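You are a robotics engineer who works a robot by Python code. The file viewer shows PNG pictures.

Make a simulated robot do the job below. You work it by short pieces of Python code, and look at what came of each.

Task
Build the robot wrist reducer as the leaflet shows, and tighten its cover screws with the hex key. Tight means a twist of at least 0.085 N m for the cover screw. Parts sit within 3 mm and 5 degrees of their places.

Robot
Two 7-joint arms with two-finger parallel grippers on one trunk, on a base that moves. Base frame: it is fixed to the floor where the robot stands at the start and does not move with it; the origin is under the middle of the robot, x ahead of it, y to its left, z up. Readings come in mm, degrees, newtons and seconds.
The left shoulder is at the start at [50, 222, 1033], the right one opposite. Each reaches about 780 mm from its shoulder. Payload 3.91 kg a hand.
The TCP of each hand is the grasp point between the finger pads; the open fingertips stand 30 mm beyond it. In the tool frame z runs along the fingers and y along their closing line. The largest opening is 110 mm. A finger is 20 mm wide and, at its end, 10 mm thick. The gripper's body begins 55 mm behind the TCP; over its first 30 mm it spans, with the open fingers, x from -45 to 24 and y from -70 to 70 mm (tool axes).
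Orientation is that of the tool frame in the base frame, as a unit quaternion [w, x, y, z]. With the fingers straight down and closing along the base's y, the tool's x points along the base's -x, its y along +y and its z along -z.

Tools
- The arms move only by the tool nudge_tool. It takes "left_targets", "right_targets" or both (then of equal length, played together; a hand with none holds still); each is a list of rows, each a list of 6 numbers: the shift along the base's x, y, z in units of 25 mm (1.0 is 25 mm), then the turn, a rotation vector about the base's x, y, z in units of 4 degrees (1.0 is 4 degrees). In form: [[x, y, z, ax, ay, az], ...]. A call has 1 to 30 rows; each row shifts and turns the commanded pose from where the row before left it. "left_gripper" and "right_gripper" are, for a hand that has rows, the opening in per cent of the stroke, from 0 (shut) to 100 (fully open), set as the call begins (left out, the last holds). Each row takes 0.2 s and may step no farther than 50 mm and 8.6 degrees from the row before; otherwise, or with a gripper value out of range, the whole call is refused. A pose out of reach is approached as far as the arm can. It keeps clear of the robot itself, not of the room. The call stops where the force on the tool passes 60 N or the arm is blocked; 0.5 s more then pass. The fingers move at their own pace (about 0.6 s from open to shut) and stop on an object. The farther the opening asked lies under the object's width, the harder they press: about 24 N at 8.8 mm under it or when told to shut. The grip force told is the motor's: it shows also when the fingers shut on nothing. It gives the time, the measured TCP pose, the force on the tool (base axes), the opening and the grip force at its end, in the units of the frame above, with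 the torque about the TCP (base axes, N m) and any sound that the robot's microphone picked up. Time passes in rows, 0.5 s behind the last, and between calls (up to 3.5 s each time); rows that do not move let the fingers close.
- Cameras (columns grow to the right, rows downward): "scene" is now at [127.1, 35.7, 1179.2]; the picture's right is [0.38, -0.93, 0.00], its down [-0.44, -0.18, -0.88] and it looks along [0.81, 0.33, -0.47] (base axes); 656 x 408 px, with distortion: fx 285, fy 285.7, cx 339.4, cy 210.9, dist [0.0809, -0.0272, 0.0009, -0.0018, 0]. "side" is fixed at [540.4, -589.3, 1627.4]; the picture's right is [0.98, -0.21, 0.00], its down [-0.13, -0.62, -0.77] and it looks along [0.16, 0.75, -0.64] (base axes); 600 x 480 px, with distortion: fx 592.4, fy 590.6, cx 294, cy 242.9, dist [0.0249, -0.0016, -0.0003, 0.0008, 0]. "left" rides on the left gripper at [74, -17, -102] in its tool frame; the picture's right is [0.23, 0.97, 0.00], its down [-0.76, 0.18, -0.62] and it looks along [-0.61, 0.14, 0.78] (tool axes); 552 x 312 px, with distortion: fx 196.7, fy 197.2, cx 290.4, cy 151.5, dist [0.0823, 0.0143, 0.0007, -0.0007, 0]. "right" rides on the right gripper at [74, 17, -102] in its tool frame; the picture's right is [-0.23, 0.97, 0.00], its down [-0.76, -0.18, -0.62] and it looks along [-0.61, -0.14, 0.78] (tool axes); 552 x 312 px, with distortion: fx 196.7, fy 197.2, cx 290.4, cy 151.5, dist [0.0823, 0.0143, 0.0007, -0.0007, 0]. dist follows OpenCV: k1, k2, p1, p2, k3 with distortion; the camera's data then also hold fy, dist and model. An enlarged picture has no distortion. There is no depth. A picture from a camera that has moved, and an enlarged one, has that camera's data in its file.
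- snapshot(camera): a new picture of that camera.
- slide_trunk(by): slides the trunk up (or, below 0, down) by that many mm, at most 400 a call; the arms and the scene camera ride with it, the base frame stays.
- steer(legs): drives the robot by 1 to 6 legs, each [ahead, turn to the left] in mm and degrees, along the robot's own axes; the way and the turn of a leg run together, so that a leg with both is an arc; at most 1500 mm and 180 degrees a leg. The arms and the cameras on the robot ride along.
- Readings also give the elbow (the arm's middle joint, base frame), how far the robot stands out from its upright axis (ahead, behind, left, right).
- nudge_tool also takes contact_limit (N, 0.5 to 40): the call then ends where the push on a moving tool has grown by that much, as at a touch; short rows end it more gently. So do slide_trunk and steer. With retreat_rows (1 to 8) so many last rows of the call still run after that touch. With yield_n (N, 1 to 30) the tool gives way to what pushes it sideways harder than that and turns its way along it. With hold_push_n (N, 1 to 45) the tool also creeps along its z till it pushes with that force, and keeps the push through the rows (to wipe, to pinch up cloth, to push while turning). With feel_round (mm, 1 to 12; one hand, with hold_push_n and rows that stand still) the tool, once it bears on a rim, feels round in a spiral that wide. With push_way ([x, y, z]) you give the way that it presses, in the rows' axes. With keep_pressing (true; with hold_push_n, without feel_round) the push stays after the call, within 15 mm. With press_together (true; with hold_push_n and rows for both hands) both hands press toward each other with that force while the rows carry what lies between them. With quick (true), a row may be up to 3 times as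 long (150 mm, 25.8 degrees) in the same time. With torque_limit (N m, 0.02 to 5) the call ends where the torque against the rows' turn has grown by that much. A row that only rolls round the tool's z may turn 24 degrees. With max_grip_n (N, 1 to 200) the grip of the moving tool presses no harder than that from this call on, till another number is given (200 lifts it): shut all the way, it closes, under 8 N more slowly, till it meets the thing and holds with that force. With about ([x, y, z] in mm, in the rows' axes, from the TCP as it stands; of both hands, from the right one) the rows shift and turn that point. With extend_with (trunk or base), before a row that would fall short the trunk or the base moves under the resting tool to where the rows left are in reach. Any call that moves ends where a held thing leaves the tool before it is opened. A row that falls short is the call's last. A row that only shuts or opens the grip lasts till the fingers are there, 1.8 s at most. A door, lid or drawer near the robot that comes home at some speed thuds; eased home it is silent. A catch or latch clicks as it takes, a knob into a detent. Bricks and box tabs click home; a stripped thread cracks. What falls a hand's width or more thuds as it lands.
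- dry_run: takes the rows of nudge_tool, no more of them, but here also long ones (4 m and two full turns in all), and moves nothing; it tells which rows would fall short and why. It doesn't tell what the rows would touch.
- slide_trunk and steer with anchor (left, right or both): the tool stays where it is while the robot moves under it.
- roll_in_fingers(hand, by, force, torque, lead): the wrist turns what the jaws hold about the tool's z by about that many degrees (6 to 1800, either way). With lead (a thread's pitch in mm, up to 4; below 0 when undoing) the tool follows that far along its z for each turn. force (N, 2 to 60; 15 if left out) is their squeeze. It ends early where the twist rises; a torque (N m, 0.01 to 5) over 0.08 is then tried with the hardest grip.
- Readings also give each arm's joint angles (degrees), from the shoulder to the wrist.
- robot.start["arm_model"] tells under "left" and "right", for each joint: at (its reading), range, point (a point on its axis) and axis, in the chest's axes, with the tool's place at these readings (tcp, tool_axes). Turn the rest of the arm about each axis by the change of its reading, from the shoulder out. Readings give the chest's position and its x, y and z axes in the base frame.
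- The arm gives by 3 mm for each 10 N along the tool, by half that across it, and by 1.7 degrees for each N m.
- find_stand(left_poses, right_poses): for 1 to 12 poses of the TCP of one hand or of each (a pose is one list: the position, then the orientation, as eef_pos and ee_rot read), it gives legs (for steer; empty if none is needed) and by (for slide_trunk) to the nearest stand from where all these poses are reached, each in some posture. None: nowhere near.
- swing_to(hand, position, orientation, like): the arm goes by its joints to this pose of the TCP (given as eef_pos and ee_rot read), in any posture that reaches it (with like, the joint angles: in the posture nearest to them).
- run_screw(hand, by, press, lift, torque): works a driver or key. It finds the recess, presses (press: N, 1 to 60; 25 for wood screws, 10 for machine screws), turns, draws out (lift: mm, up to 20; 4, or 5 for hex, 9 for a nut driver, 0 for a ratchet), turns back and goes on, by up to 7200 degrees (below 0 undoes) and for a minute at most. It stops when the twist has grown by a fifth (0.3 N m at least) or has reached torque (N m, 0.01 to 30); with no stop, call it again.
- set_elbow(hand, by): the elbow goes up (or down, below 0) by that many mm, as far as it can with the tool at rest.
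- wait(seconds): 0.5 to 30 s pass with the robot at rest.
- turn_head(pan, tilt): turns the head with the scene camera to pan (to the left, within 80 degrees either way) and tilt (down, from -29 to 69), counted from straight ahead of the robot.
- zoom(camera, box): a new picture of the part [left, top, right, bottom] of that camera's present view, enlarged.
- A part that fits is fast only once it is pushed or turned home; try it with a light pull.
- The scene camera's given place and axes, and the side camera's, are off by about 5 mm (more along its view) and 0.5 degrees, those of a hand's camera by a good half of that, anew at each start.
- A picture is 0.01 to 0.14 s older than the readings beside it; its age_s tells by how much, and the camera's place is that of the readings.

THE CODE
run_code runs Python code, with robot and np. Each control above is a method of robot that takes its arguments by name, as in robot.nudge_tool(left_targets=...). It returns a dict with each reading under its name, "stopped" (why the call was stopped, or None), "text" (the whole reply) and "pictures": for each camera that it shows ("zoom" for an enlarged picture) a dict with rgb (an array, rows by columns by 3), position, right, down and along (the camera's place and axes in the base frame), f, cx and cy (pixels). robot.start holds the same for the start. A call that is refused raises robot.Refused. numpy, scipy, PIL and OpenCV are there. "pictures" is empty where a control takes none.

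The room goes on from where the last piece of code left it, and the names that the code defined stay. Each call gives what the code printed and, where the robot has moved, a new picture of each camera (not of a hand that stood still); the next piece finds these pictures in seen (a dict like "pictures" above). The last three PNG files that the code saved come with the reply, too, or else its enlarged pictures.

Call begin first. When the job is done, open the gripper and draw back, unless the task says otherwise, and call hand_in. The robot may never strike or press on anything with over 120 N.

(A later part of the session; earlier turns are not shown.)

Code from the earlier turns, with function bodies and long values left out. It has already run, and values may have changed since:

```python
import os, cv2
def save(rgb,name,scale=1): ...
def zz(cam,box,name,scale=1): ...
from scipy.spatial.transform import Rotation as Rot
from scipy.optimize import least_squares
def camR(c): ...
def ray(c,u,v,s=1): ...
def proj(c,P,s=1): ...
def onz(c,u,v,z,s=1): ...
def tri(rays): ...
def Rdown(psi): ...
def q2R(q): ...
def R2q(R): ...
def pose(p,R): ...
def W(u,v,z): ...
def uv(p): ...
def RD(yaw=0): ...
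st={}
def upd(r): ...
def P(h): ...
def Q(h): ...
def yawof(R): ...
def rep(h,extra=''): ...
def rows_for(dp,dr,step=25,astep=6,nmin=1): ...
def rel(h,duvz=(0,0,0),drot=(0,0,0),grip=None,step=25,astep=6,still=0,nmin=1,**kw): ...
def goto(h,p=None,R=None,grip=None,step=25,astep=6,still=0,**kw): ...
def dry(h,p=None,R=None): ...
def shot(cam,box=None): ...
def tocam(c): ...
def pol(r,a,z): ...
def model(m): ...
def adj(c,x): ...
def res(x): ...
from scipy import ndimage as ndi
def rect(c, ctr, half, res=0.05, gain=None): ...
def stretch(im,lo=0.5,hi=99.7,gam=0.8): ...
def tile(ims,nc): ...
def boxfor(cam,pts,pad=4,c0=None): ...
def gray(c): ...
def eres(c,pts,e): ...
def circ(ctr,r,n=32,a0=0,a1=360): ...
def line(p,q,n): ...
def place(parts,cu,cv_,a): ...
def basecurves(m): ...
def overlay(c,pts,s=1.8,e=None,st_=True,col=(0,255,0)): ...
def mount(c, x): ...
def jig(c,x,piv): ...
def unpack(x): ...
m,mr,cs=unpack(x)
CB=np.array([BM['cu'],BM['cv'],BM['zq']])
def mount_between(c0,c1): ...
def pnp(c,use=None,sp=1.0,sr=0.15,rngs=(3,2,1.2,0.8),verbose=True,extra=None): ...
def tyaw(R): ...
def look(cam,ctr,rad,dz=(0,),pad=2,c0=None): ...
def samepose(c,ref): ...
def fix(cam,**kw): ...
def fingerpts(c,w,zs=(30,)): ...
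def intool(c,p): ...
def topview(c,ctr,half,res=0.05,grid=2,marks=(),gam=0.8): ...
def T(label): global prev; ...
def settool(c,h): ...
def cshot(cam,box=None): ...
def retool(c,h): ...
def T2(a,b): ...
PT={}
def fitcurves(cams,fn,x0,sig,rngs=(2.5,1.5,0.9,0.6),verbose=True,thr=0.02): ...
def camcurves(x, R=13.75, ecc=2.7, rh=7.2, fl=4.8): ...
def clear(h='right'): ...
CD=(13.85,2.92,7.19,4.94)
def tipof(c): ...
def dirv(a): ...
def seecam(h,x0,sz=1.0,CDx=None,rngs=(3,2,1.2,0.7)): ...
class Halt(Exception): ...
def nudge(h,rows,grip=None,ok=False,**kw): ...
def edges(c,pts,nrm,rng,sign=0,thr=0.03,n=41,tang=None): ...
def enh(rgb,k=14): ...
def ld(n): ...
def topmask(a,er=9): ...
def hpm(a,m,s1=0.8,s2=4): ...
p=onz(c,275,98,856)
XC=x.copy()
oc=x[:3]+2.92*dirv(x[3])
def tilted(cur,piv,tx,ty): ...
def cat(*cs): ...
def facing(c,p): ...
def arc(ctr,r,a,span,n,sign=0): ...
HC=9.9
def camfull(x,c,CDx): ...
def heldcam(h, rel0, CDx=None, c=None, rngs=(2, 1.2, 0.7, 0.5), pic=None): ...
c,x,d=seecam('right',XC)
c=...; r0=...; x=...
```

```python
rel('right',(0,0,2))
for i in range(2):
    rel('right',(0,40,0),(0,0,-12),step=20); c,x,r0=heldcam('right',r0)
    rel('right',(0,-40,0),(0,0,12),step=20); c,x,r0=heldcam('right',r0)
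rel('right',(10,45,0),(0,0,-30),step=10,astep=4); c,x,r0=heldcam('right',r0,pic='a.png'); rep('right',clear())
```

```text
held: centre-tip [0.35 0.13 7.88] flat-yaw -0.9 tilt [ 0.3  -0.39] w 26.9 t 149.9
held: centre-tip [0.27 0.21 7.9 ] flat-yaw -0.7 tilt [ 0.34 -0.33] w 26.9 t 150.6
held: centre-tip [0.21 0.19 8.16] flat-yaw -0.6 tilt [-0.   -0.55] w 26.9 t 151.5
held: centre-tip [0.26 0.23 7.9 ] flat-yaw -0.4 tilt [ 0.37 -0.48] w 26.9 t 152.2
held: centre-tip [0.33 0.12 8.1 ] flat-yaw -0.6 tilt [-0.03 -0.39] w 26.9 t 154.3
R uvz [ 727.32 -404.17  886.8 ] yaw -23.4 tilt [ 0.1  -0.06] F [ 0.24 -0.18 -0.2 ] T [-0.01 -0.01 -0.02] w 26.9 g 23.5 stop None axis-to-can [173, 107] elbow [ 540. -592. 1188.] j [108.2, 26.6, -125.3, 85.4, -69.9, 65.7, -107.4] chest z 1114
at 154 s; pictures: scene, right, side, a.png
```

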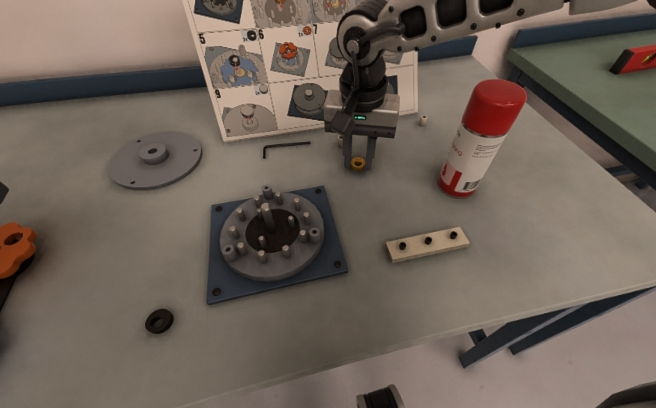

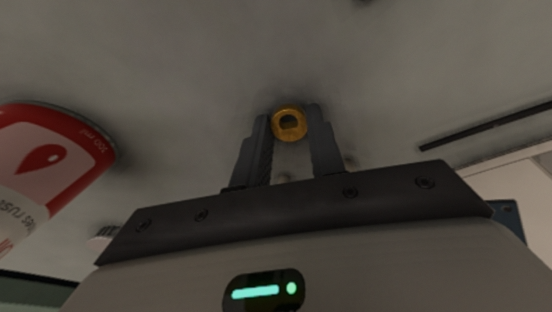

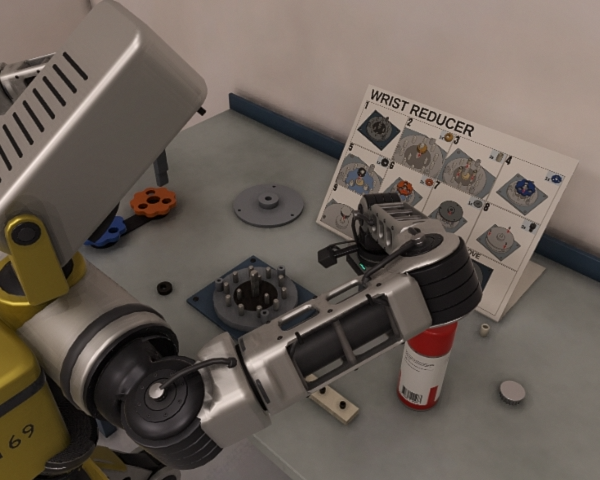

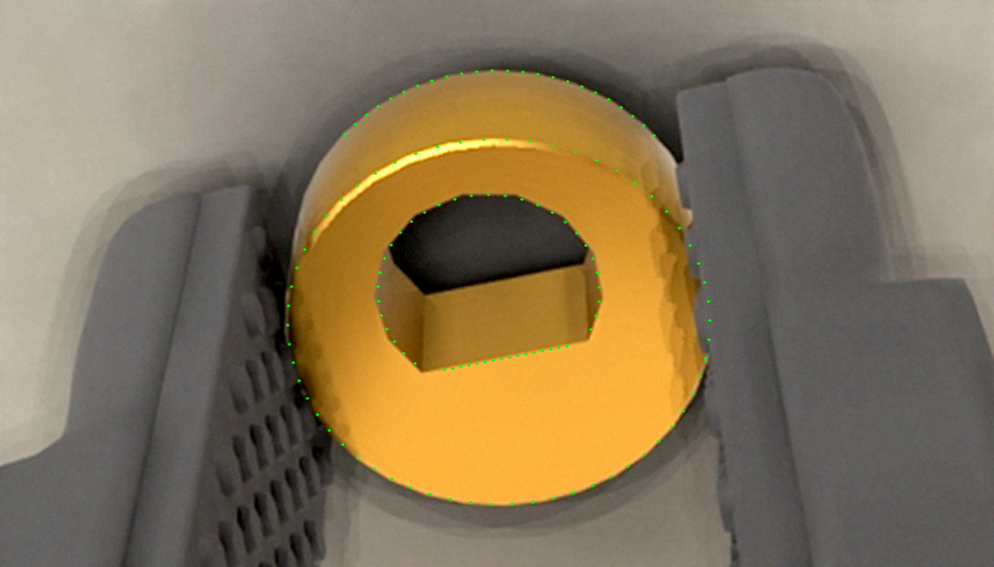

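```python
def dcurves(x,r,fl):
    z=x[2]; a=np.degrees(np.arccos(fl/r)); hw=np.sqrt(r*r-fl*fl)
    return place([(circ([0,0,z],r,24,a+5,355-a),0,'h'),(line([fl,-hw*.8,z],[fl,hw*.8,z],16),0,'f')],x[0],x[1],x[3])
xs=fitcurves(cs,lambda x:dcurves(x[:4],x[4],x[5]),[CB[0],CB[1],924.8,-91,5.6,3.6],[1,1,1,5,.3,.3],rngs=(.6,.5,.4))
SH=xs[:4].copy()
rel('right',(0,0,45),step=10); rel('right',(0,0,45),step=10); c,x,r0=heldcam('right',r0)
goto('right',(611,-238.5,975),RD(-91),step=10,astep=4,still=1); rep('right',clear())
fr=fix('right')
c=samepose(look('right',tipof(fr)+[0,0,0],22),fr); c,x,r0=heldcam('right',np.r_[0,0,8,0],c=c,pic='a.png'); print('hole',x,'shaft',SH)
```

```text
fit [ 611.   -235.37  924.53  -91.46    5.54    3.63] [(38, 0.11), (40, 0.15), (40, 0.12), (39, 0.26), (40, 0.16), (39, 0.13), (40, 0.12), (40, 0.13), (36, 0.14), (40, 0.15), (40, 0.12)]
held: centre-tip [ 0.41 -0.08  7.66] flat-yaw -1.1 tilt [ 0.11 -0.85] w 26.9 t 157.0
R uvz [ 610.11 -237.93  974.5 ] yaw -90.7 tilt [0.2 0.1] F [ 0.8  -0.08  0.2 ] T [ 0.01 -0.02  0.01] w 26.9 g 24.2 stop None axis-to-can [273, 267] elbow [ 517. -480. 1288.] j [128.3, 4.6, -123.0, 98.8, -51.4, 61.5, -16.8] chest z 1114
pnp right [-0.02  0.99 -0.95 -0.08  0.03 -0.03] n 288 med 0.19 ('tcp', array([ 611.48, -239.99,  974.93]), 'yaw -90.75')
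held: centre-tip [ 0.09 -0.09  8.4 ] flat-yaw -1.2 tilt [ 0.12 -0.91] w 26.9 t 161.7
hole [ 611.53 -236.73  949.37  -91.91    0.12   -0.91] shaft [ 611.   -235.37  924.53  -91.46]
at 162 s; pictures: scene, right, side, a.png
```

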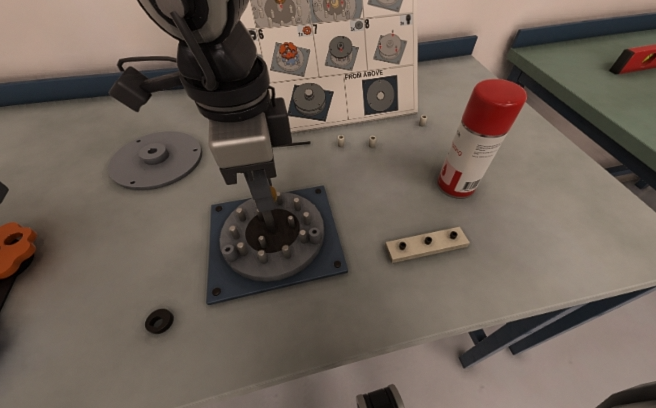

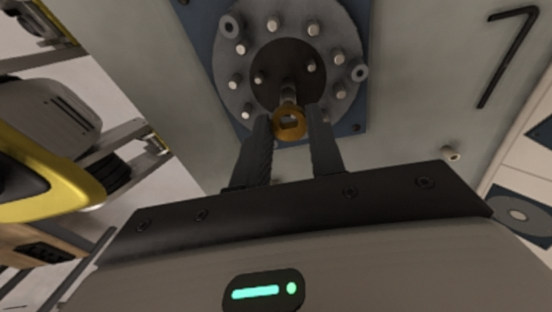

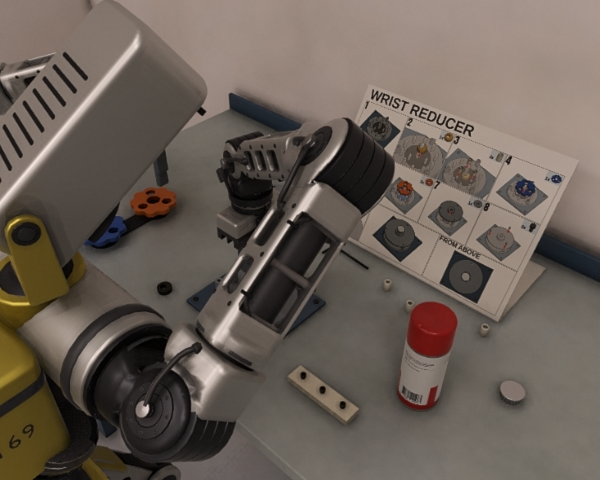

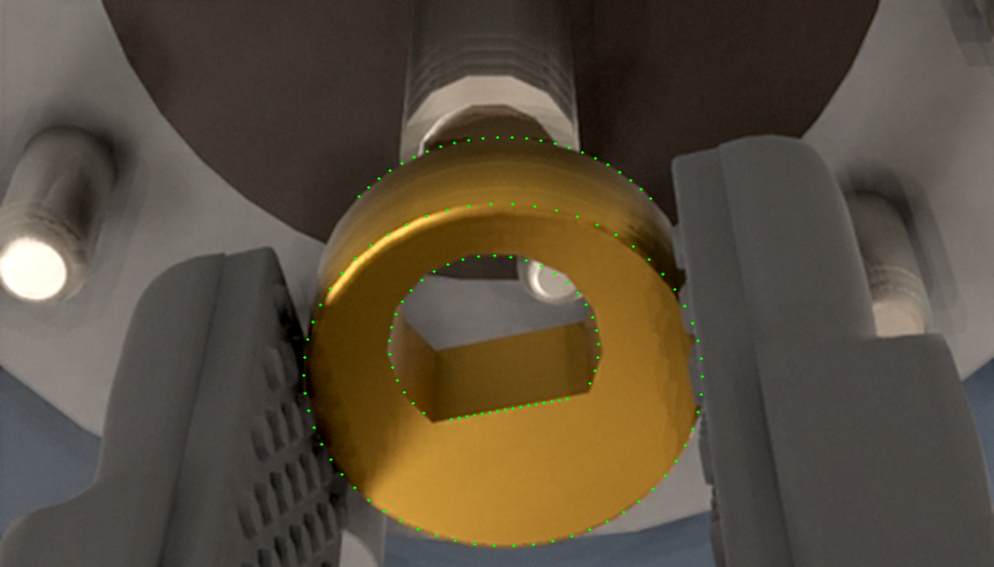

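```python
def fixz(c,p,z):
    d=p-c['position']; return c['position']+d*(z-c['position'][2])/d[2]
def holepos(h,zrel,CDx=None,fa=0,pic='a.png',**kw):
    f=fix(h,verbose=False,**kw); c=samepose(look(h,tipof(f),22),f)
    c,x,r=heldcam(h,np.r_[0,0,zrel,fa],CDx=CDx,c=c,pic=pic)
    p=fixz(c,x[:3],tipof(c)[2]+zrel); print('hole',p,'flat %.1f'%x[3],'to shaft',SH[:2]-p[:2],'gap %.1f'%(p[2]-HC-SH[2])); return p,x[3]
p,a=holepos('right',7.9)
rel('right',(SH[0]-p[0],SH[1]-p[1],SH[2]+HC+2.5-p[2]),(0,0,SH[3]-a),step=4,contact_limit=3,still=1); rep('right')
p,a=holepos('right',7.9)
```

```text
held: centre-tip [ 0.08 -0.13  8.32] flat-yaw -1.1 tilt [ 0.09 -0.95] w 26.9 t 161.7
hole [ 611.42 -237.    948.82] flat -91.9 to shaft [-0.42  1.63] gap 14.4
R uvz [ 609.67 -239.22  961.6 ] yaw -90.7 tilt [0.1  0.05] F [-0.6   0.19 -0.3 ] T [-0.    0.01 -0.02] w 26.9 g 24.4 stop None 
held: centre-tip [ 0.04 -0.37  7.79] flat-yaw -1.3 tilt [-0.42 -1.2 ] w 26.9 t 163.0
hole [ 610.68 -235.57  936.56] flat -92.0 to shaft [0.32 0.2 ] gap 2.1
at 163 s; pictures: scene, right, side, a.png
```

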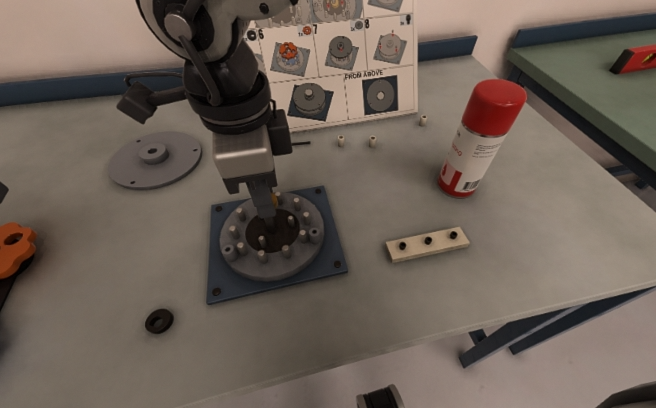

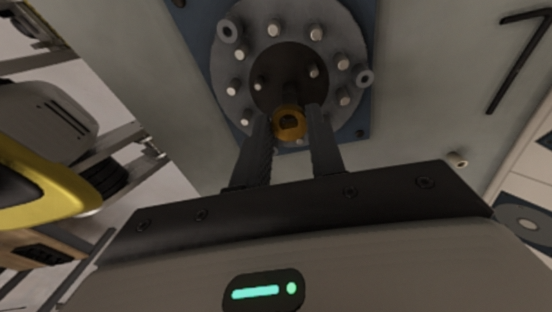

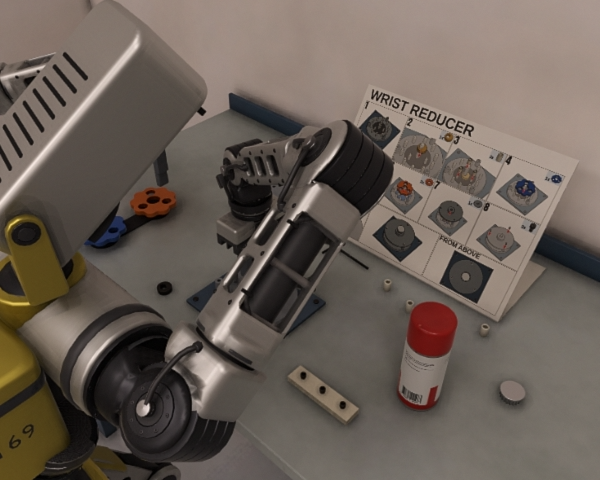

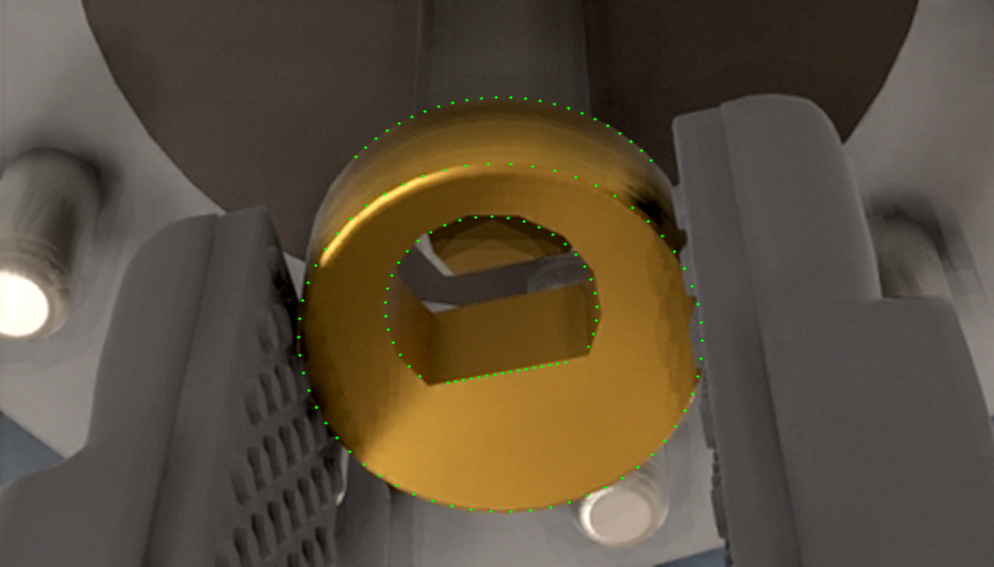

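```python
rel('right',(0.3,0.2,-14),(0,0,0.4),step=1,contact_limit=4,still=2,ok=True); rep('right')
p,a=holepos('right',7.9)
```

```text
R uvz [ 610.73 -238.26  948.2 ] yaw -90.3 tilt [ 0.26 -0.25] F [ 0.05 -3.36  0.4 ] T [-0.08  0.01 -0.03] w 26.9 g 24.4 stop None 
held: centre-tip [ 0.05 -0.37  7.97] flat-yaw -0.9 tilt [ 0.68 -1.65] w 26.9 t 166.6
hole [ 611.05 -235.19  922.51] flat -91.1 to shaft [-0.05 -0.18] gap -11.9
at 167 s; pictures: scene, right, side, a.png
```

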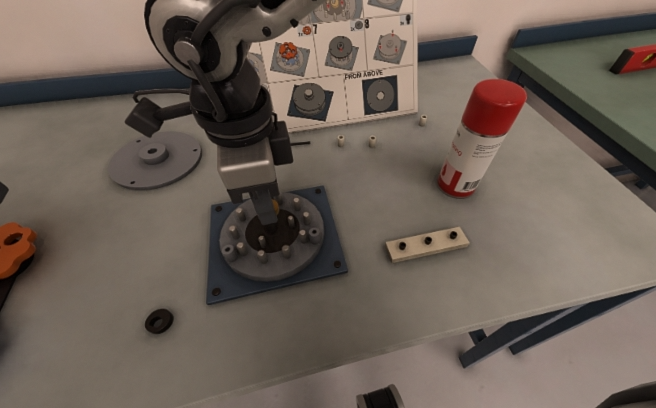

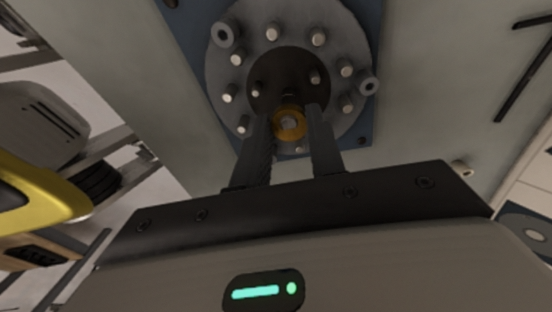

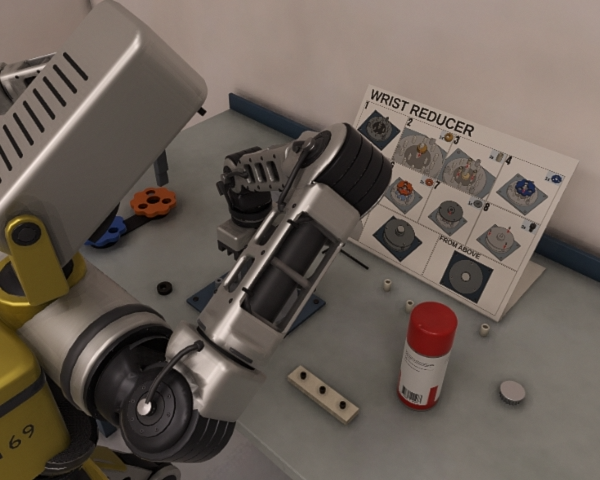

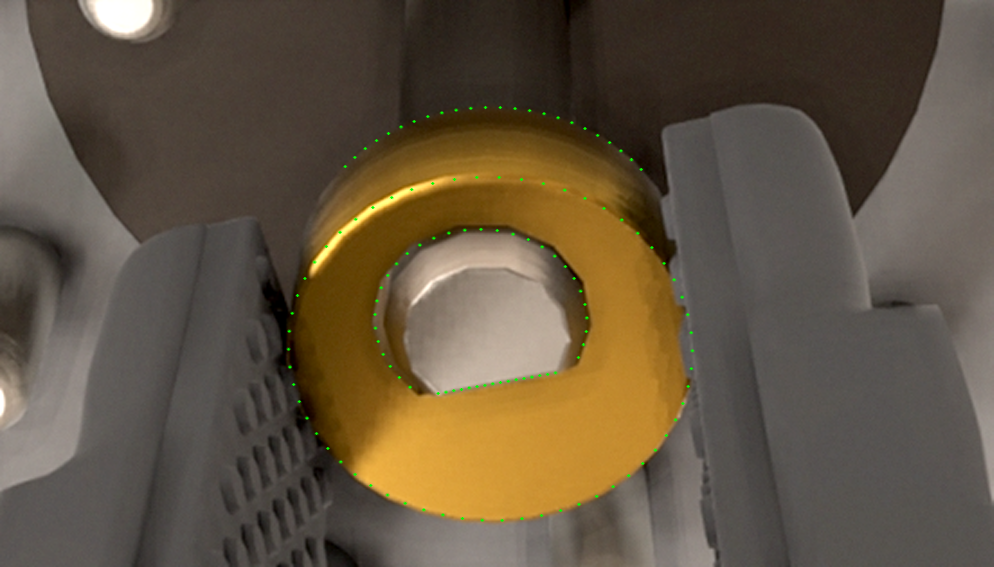

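```python
def F(h): return uv(np.array(st[h+'_force'],float))
def slide(h,dist,chunk=8,limit=4,step=2,k=0.12):
    done=0
    while done<dist-1e-6:
        f=F(h); dz=min(chunk,dist-done); lat=np.where(np.abs(f[:2])>1.0,f[:2]*k,0)
        r=rel(h,(lat[0],lat[1],-dz),step=step,contact_limit=limit,still=2,ok=True); done+=dz; rep(h)
        if r['stopped'] or F(h)[2]>limit: return False
    return True
slide('right',40)
p,a=holepos('right',7.9)
```

```text
R uvz [ 610.64 -237.7   940.3 ] yaw -90.2 tilt [0.2 0.1] F [ 0.57 -0.41  0.2 ] T [ 0.    0.   -0.01] w 26.9 g 24.0 stop None 
R uvz [ 611.12 -237.55  933.4 ] yaw -90.2 tilt [0.05 0.15] F [-0.61  0.69 -1.1 ] T [ 0.01 -0.01 -0.03] w 26.9 g 23.8 stop None 
R uvz [ 610.79 -237.32  924.2 ] yaw -90.2 tilt [0.1  0.05] F [ 0.95 -0.56  0.6 ] T [ 0.01 -0.02  0.02] w 26.9 g 23.8 stop None 
R uvz [ 610.37 -237.39  916.2 ] yaw -90.4 tilt [0.26 0.  ] F [ 0.19 -0.26  0.2 ] T [-0.    0.03  0.01] w 26.9 g 23.7 stop None 
R uvz [ 609.73 -237.42  907.7 ] yaw -90.4 tilt [ 0.15 -0.05] F [ 0.36 -0.01  0.1 ] T [ 0.    0.   -0.02] w 26.9 g 23.5 stop None 
held: centre-tip [ 0.07 -0.38  7.74] flat-yaw -1.6 tilt [-0.79 -1.07] w 26.9 t 173.8
hole [ 610.98 -235.3   881.96] flat -91.9 to shaft [ 0.02 -0.07] gap -52.5
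at 174 s; pictures: scene, right, side, a.png
```

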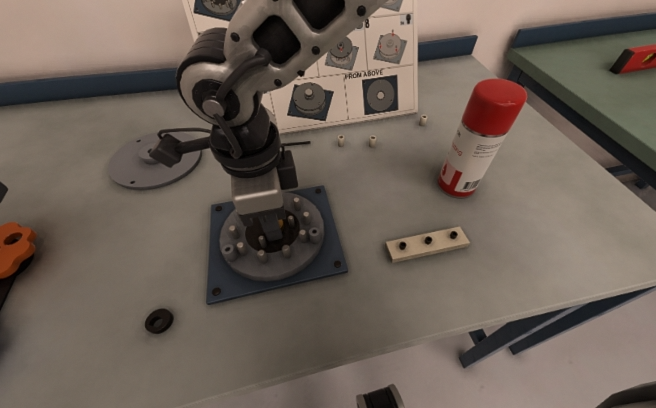

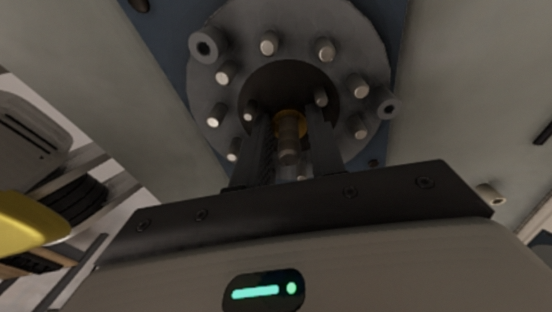

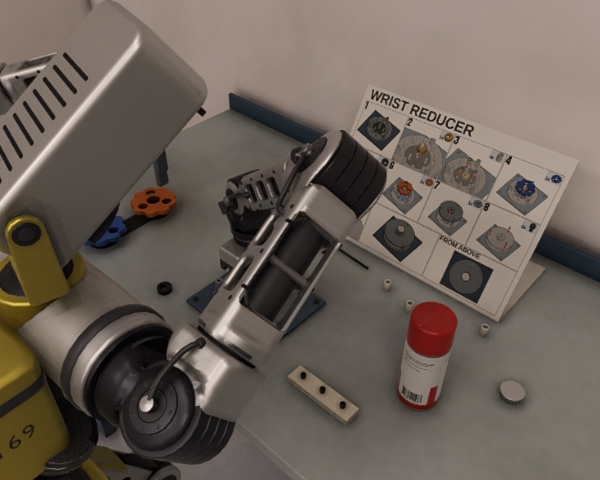

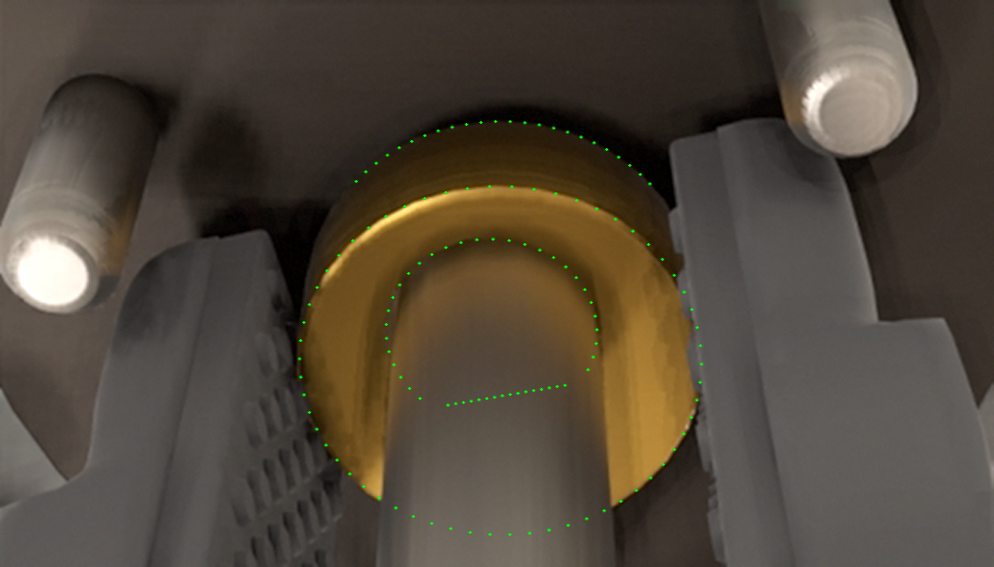

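```python
rel('right',(0,0,-5.5),step=0.7,contact_limit=2.5,still=2,ok=True); rep('right')
p,a=holepos('right',7.9)
rel('right',grip=30,nmin=3); rep('right')
rel('right',(0,0,70),step=10,contact_limit=5); rep('right')
f=fix('right'); c=samepose(look('right',[CB[0],CB[1],880],45),f); save(c['rgb'],'b.png',1.8)
```

```text
STOPPED stopped in row 9 (right hand): the force on the tool changed by as much as was asked; the commanded pose now lies on the row's line, as far along as the tool got
R uvz [ 609.92 -237.68  903.3 ] yaw -90.1 tilt [ 0.15 -0.05] F [-0.13 -1.38  0.  ] T [-0.01  0.02  0.01] w 26.9 g 24.1 stop stopped in row 9 (right hand): the force on the tool changed by as much as was asked; the commanded pose now lies on the row's line, as far along as the tool got 
held: centre-tip [ 0.12 -0.26  8.03] flat-yaw -0.3 tilt [-0.68 -0.83] w 26.9 t 176.2
hole [ 610.99 -235.2   878.14] flat -90.5 to shaft [ 0.01 -0.17] gap -56.3
R uvz [ 610.   -237.74  903.3 ] yaw -90.1 tilt [ 0.15 -0.05] F [ 0.54  0.23 -0.2 ] T [ 0.03 -0.03 -0.03] w 33.1 g 0.1 stop None 
R uvz [ 610.32 -235.75  973.7 ] yaw -90.1 tilt [0.26 0.  ] F [0.24 1.19 0.3 ] T [-0.01 -0.02  0.  ] w 33.1 g 0.0 stop None 
pnp right [ 0.69 -1.15 -0.28 -0.12  0.06 -0.12] n 304 med 0.18 ('tcp', array([ 610.47, -238.56,  974.13]), 'yaw -90.18')
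at 180 s; pictures: scene, right, side, a.png, b.png
```

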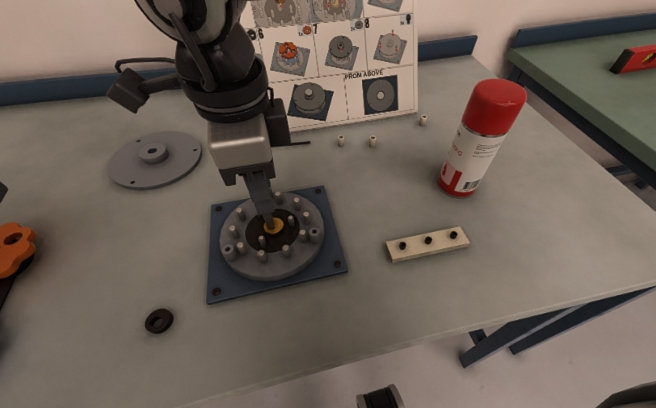

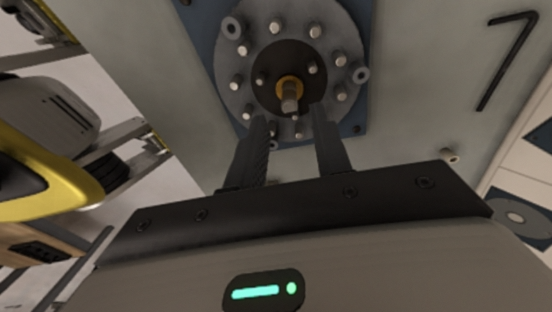

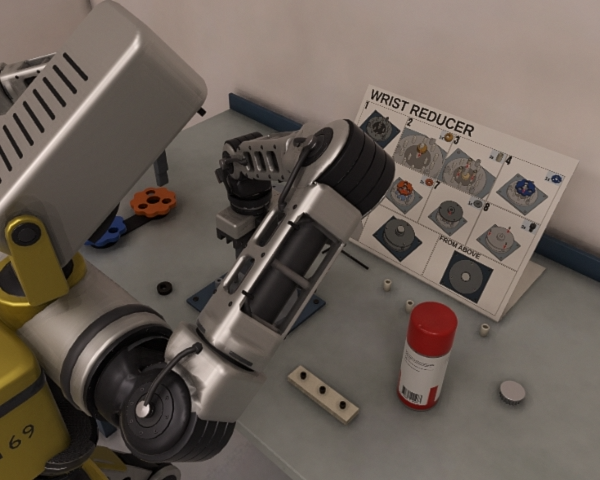

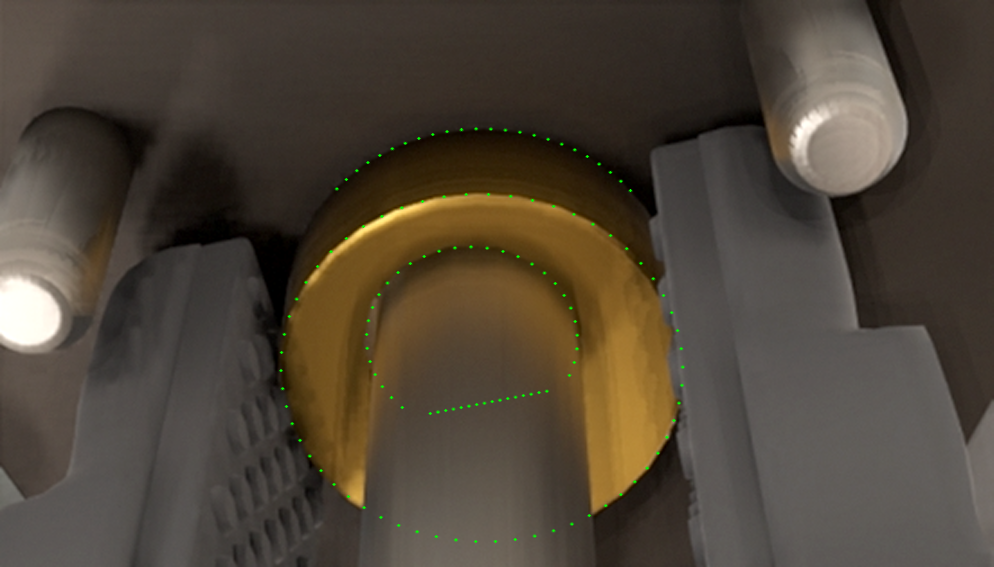

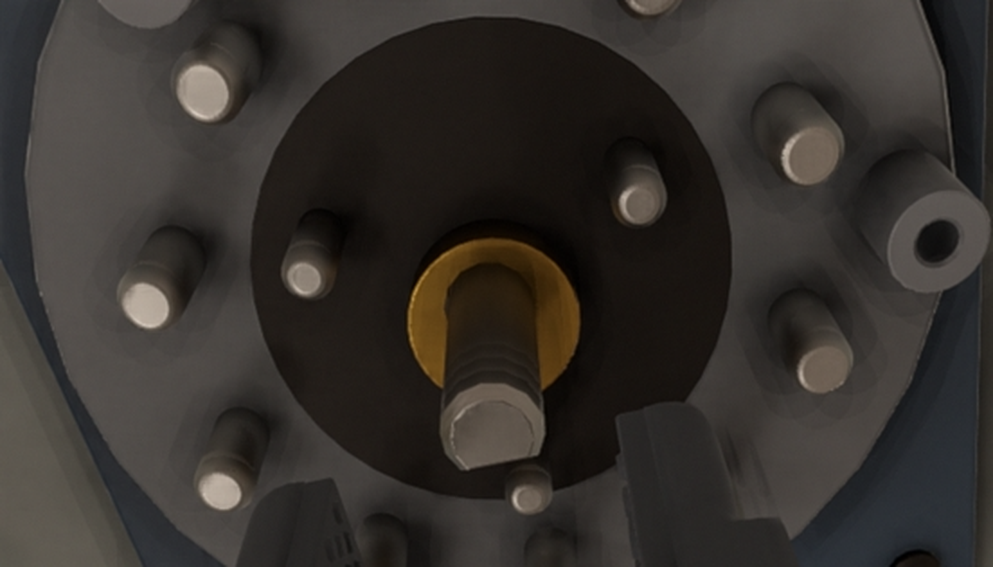

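```python
def ring(ctr,r,n=32,sign=0): p,N=circ(ctr,r,n); return p,N,np.full(n,sign)
def vline(c,ctr,r,z0,z1,n=10):
    # the two silhouette lines of an upright cylinder
    ctr=np.array(ctr,float); d=c['position'][:2]-ctr[:2]; D=np.linalg.norm(d); a=np.arctan2(d[1],d[0]); b=np.arccos(min(r/D,1)); ps=[];ns=[]
    for s in(1,-1):
        N=np.array([np.cos(a+s*b),np.sin(a+s*b),0]); zz_=np.linspace(z0,z1,n)
        ps.append(np.c_[np.tile(ctr[:2]+r*N[:2],(n,1)),zz_]); ns.append(np.tile(N,(n,1)))
    return np.concatenate(ps),np.concatenate(ns),np.zeros(2*n),np.tile([0,0,1.],(2*n,1))
def withtang(cur):
    return cur[:3]+(np.cross(cur[1],[0,0,1.]),) if (len(cur)<4 or cur[3].dtype.kind!='f') else cur
def cat(*cs):
    cs=[withtang(c) for c in cs]; return tuple(np.concatenate([c[i] for c in cs]) for i in range(4))
def tilted(cur,piv,tx,ty):
    cur=withtang(cur); Rm=Rot.from_rotvec(np.radians([tx,ty,0])).as_matrix()
    return ((cur[0]-piv)@Rm.T+piv,cur[1]@Rm.T,cur[2],cur[3]@Rm.T)
def fitcurves(cams,fn,x0,sig,rngs=(2.5,1.5,0.9,0.6),verbose=True,thr=0.02):
    x0=np.array(x0,float); x=x0.copy(); sig=np.array(sig,float)
    g=(lambda x,c:fn(x,c)) if fn.__code__.co_argcount==2 else (lambda x,c:fn(x))
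    for rng in rngs:
        E=[]
        for c in cams: cur=withtang(g(x,c)); E.append(edges(c,cur[0],cur[1],rng,cur[2],thr=thr,tang=cur[3]))
        def f(x):
            r_=np.concatenate([eres(c,g(x,c)[0],e) for c,e in zip(cams,E)])/0.2; s=max(1,rng/0.8)
            return np.r_[np.sign(r_)*np.sqrt(np.log1p((r_/s)**2))*s*0.5,(x-x0)/sig]
        x=least_squares(f,x,max_nfev=20).x
    if verbose: print('fit',x,[(int(e['ok'].sum()),round(float(np.median(np.abs(eres(c,g(x,c)[0],e)))),2)) for c,e in zip(cams,E) if e['ok'].any()])
    return x
OP=[]
for a in(-91.25,28.75,148.75):
    p=CB+29.1*dirv(a)
    x=fitcurves(cs,lambda x,c:vline(c,x[:2],x[2],876,885,8),[p[0],p[1],3.8],[1,1,.5],rngs=(1,.7,.5)); OP.append(x[:2]); d=x[:2]-CB[:2]; print(np.hypot(*d),np.degrees(np.arctan2(d[1],d[0])))
OP=np.array(OP); print(OP.mean(0))
ims=[topview(c,[*OP[i],888.7],8,0.05) for c in (cs[0],cs[1]) for i in range(3)]; save(tile(ims,3),'b.png')
goto('right',(720,-360,975),RD(-60))
goto('right',(800,-392,915),RD(-45),grip=28,still=1); rep('right',clear())
RB=6.4; HB=19.9
def bushc(x,c,full=True):
    a=facing(c,x[:3]); cur=cat(ring(x[:3],RB,40),arc(x[:3]-[0,0,HB],RB,a,45,14))
    return tilted(cur,x[:3],x[3],x[4])
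def seebush(h,p0,pic='a.png',tilt=0.01,rngs=(3,2,1.2,.7,.5),sz=1.2):
    c=look(h,np.array(p0)-[0,0,8],16,(-8,8))
    # find it by colour first
    x=fitcurves([c],bushc,[*p0,0,0],[3,3,sz,tilt,tilt],rngs=rngs)
    print('bush top - tip',x[:3]-tipof(c)); save(overlay(c,bushc(x,c)[0]),pic); return c,x,x[:3]-tipof(c)
c,x,d=seebush('right',PT['b1'])
```

```text
fit [ 610.52 -264.53    3.96] [(16, 0.09), (16, 0.12), (16, 0.17), (16, 0.08), (16, 0.09), (16, 0.08), (16, 0.1), (16, 0.2), (16, 0.11), (16, 0.11), (16, 0.14)]
29.181796098465675 -91.2227914154242
fit [ 636.76 -221.27    3.96] [(16, 0.18), (8, 0.16), (16, 0.13), (16, 0.1), (16, 0.1), (16, 0.08), (16, 0.12), (16, 0.07), (16, 0.12), (16, 0.1), (16, 0.12)]
29.231260747763372 28.79936381248157
fit [ 586.25 -220.14    3.95] [(16, 0.11), (16, 0.13), (16, 0.12), (2, 0.09), (16, 0.1), (16, 0.11), (16, 0.07), (16, 0.1), (16, 0.07), (16, 0.11)]
29.17675042046519 148.56867436779794
[ 611.18 -235.31]
R uvz [ 799.38 -390.44  916.9 ] yaw -45.0 tilt [-0.24 -0.1 ] F [0.3  0.77 0.1 ] T [ 0.    0.   -0.02] w 30.7 g 0.0 stop None axis-to-can [159, 134] elbow [ 561. -537. 1181.] j [104.5, 14.8, -123.0, 57.8, -61.7, 74.4, -100.2] chest z 1114
Traceback (most recent call last):
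  File "code56", line 46, in <module>
    c,x,d=seebush('right',PT['b1'])
          ~~~~~~~^^^^^^^^^^^^^^^^^^
  File "code56", line 44, in seebush
    x=fitcurves([c],bushc,[*p0,0,0],[3,3,sz,tilt,tilt],rngs=rngs)
  File "code56", line 22, in fitcurves
    for c in cams: cur=withtang(g(x,c)); E.append(edges(c,cur[0],cur[1],rng,cur[2],thr=thr,tang=cur[3]))
                                ~^^^^^
  File "code56", line 19, in <lambda>
    g=(lambda x,c:fn(x,c)) if fn.__code__.co_argcount==2 else (lambda x,c:fn(x))
                                                                          ~~^^^
TypeError: bushc() missing 1 required positional argument: 'c'
at 184 s; pictures: scene, right, side, b.png
```

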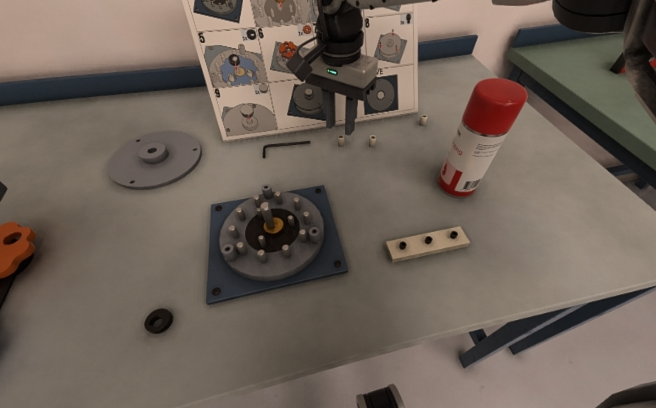

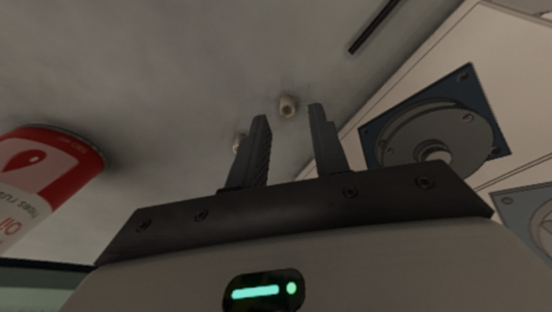

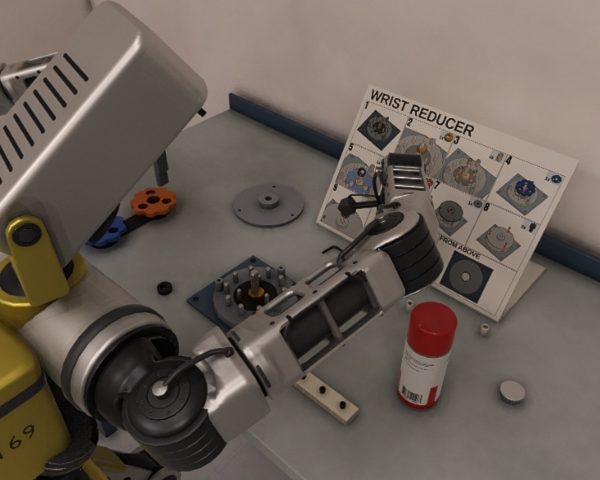

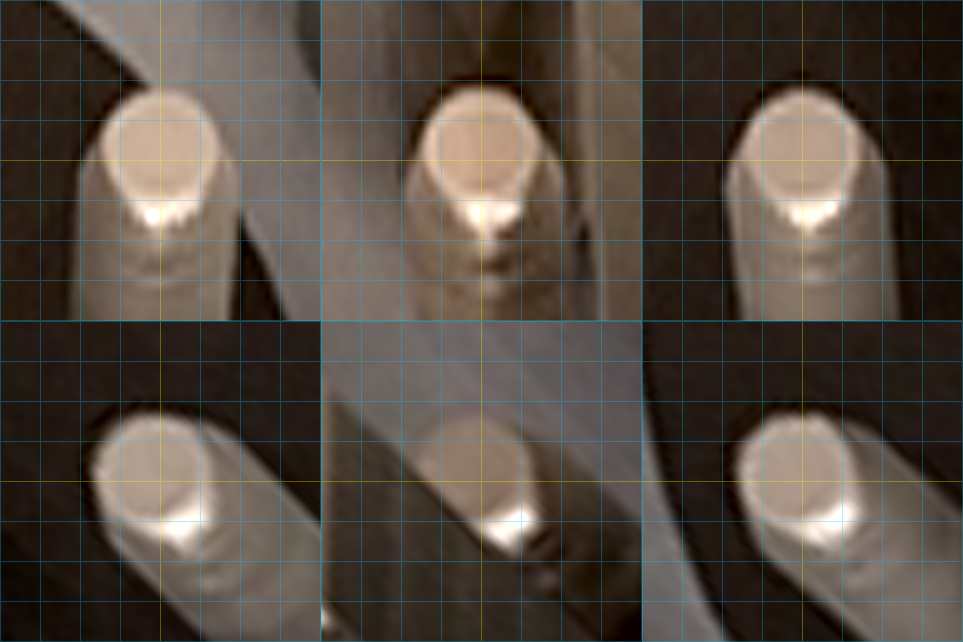

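```python
ZOP=889.3
def bushc(x,c):
    a=facing(c,x[:3]); cur=cat(ring(x[:3],RB,40),arc(x[:3]-[0,0,HB],RB,a,45,14))
    return tilted(cur,x[:3],x[3],x[4])
def coarse(c,fn,x0,half=4,stepmm=0.5,thr=0.02):
    # grid search in u,v for the best edge support
    g=gray(c); E=np.sqrt(sum(ndi.gaussian_gradient_magnitude(g[...,k],1.5)**2 for k in range(3))); E=np.minimum(E,np.percentile(E,97))
    pts=fn(np.array(x0,float),c)[0]; best=(-1,0,0)
    for a in np.arange(-half,half+.01,stepmm):
        for b in np.arange(-half,half+.01,stepmm):
            q=proj(c,pts+[a,b,0]); s=ndi.map_coordinates(E,[q[:,1],q[:,0]],order=1).mean()
            if s>best[0]: best=(s,a,b)
    x=np.array(x0,float); x[0]+=best[1]; x[1]+=best[2]; return x
def seebush(h,p0,pic='a.png',tilt=0.01,rngs=(1,.7,.5),sz=1.2,half=4):
    c=look(h,np.array(p0)-[0,0,8],16,(-8,8))
    x0=coarse(c,bushc,[*p0,0,0],half)
    x=fitcurves([c],bushc,x0,[3,3,sz,tilt,tilt],rngs=rngs)
    print('bush top - tip',x[:3]-tipof(c)); save(overlay(c,bushc(x,c)[0]),pic); return c,x,x[:3]-tipof(c)
c,x,d=seebush('right',PT['b1'])
```

```text
fit [ 801.1  -390.95  866.84    0.      0.  ] [(52, 0.11)]
bush top - tip [ -0.94  -1.05 -17.52]
at 184 s; pictures: a.png
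```

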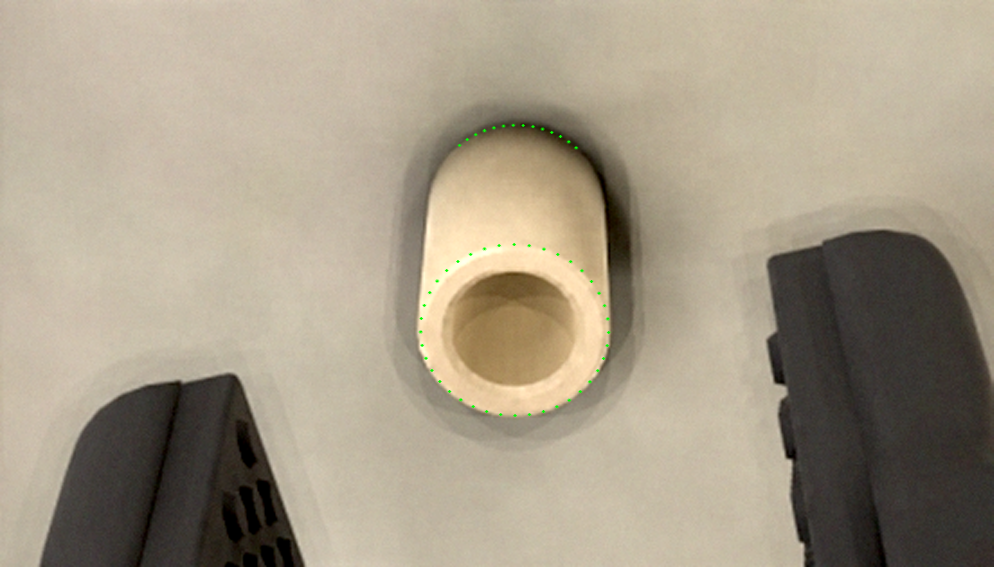

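```python
def pickbush(p0):
    c,x,d=seebush('right',p0)
    rel('right',(d[0],d[1],d[2]+2),step=6,contact_limit=3,still=1)
    c,x,d=seebush('right',p0)
    rel('right',(d[0],d[1],d[2]-15),step=4,contact_limit=3,still=1); rep('right',clear())
    c,x,d=seebush('right',p0)
    rel('right',grip=0,nmin=3); rep('right')
    rel('right',(0,0,6),step=3,still=1)
    c0=cshot('right'); c,x,d=seebush('right',tipof(c0)+[0,0,d[2]],tilt=3,half=1.5); return d
dB=pickbush(PT['b1'])
```

```text
fit [ 801.01 -390.9   866.98    0.      0.  ] [(53, 0.13)]
bush top - tip [ -1.03  -1.   -17.38]
fit [ 800.61 -390.41  866.39    0.     -0.  ] [(54, 0.08)]
bush top - tip [ 1.64  1.2  -2.39]
R uvz [ 800.55 -391.04  884.3 ] yaw -45.1 tilt [-0.07 -0.09] F [ 0.13 -0.34 -0.3 ] T [-0.03 -0.    0.03] w 30.7 g 0.1 stop None axis-to-can [139, 112] elbow [ 563. -536. 1160.] j [101.3, 14.6, -123.6, 57.7, -63.3, 71.3, -99.6] chest z 1114
fit [ 800.64 -390.88  866.57    0.      0.  ] [(53, 0.07)]
bush top - tip [-0.54 -1.01 14.75]
R uvz [ 800.55 -391.04  884.3 ] yaw -45.1 tilt [-0.07 -0.09] F [ 0.36 -0.01  0.4 ] T [0.02 0.03 0.  ] w 11.8 g 24.2 stop None 
fit [ 798.76 -392.17  872.39   -0.17   -0.7 ] [(46, 0.18)]
bush top - tip [-1.23 -1.14 14.4 ]
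at 188 s; pictures: scene, right, side, a.png
```

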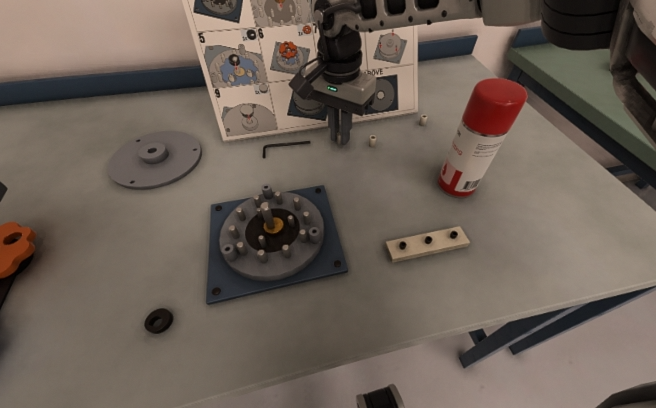

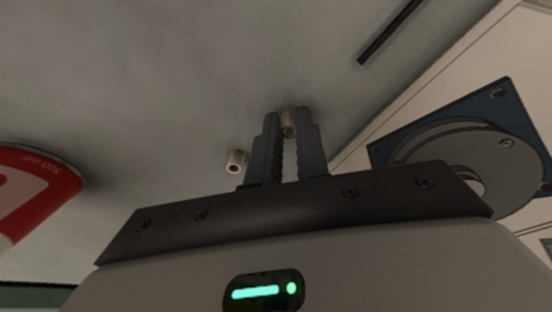

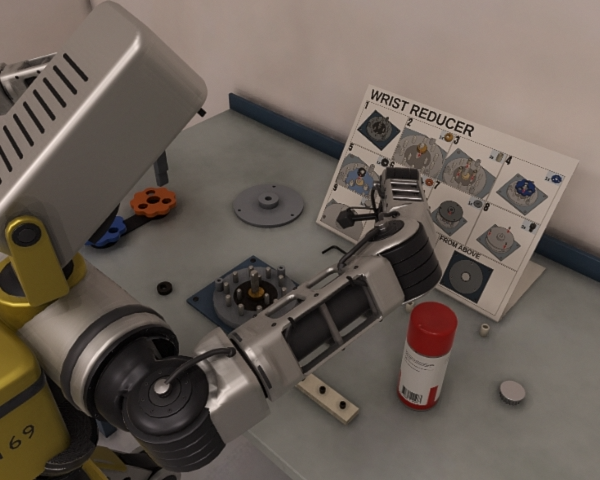

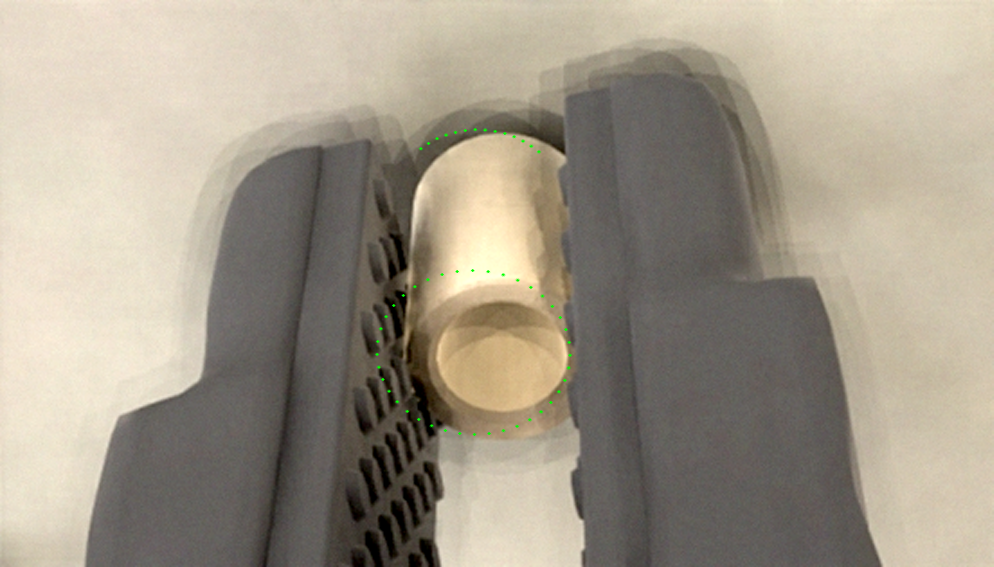

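```python
rel('right',(0,0,85),step=12)
upd(robot.turn_head(pan=0,tilt=55))
goto('right',(*OP[2],975),RD(-31.3),step=15,astep=4)
goto('right',(*OP[2],937),RD(-31.3),step=8,contact_limit=3,still=1); rep('right',clear())
def heldbushc(x,c,yaw):
    a=facing(c,x[:3]); parts=[arc(x[:3]-[0,0,HB],RB,a,50,20)]
    if c['cam'] in('left','right'): parts+=[arc(x[:3],RB,yaw,40,12),arc(x[:3],RB,yaw+180,40,12)]
    else: parts+=[vline(c,x[:3],RB,x[2]-HB+.5,x[2]-HB+4,6)]
    return tilted(cat(*parts),x[:3]-[0,0,HB],x[3],x[4])
def heldbush(h,zrel=14.7,xrel=0,cams=('scene',),pin=None):
    f=fix(h,verbose=False); yaw=tyaw(f['tR']); p0=tipof(f)+[0,0,zrel]-xrel*dirv(yaw)
    cs_=[samepose(look(h,p0-[0,0,12],14,(-12,12)),f)]
    for n in cams: cs_.append(samepose(look(n,p0-[0,0,16],16,(-16,16)),fix(n,verbose=False,sp=1.5,sr=.2)))
    fn=lambda x,c:heldbushc(x,c,yaw)
    x=fitcurves(cs_,fn,[*p0,0,0],[1,1,1,2,2],rngs=(1,.7,.5))
    b=x[:3]-[0,0,HB]; print('top-tip',x[:3]-tipof(f),'bottom',b,'to pin',None if pin is None else pin-b[:2],'gap %.1f'%(b[2]-ZOP))
    ims=[]
    for c in cs_:
        pts=fn(x,c)[0]
        ims.append(cv2.resize(overlay(c,pts,1.0),(552,330)))
    save(tile(ims,2),'a.png',1.1); return b
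b=heldbush('right',14.7,-.3,pin=OP[2])
```

```text
R uvz [ 585.62 -220.09  937.1 ] yaw -31.2 tilt [0. 0.] F [-0.15 -0.38  0.4 ] T [0.   0.   0.02] w 11.8 g 23.9 stop None axis-to-can [235, 233] elbow [ 542. -480. 1248.] j [119.0, 3.9, -116.9, 101.3, -63.2, 62.9, -65.0] chest z 1114
fit [ 587.96 -220.02  918.44    0.21    0.24] [(44, 0.04), (14, 0.05)]
top-tip [ 0.46 -0.15 15.03] bottom [ 587.96 -220.02  898.54] to pin [-1.71 -0.12] gap 9.2
at 197 s; pictures: scene, right, side, a.png
```

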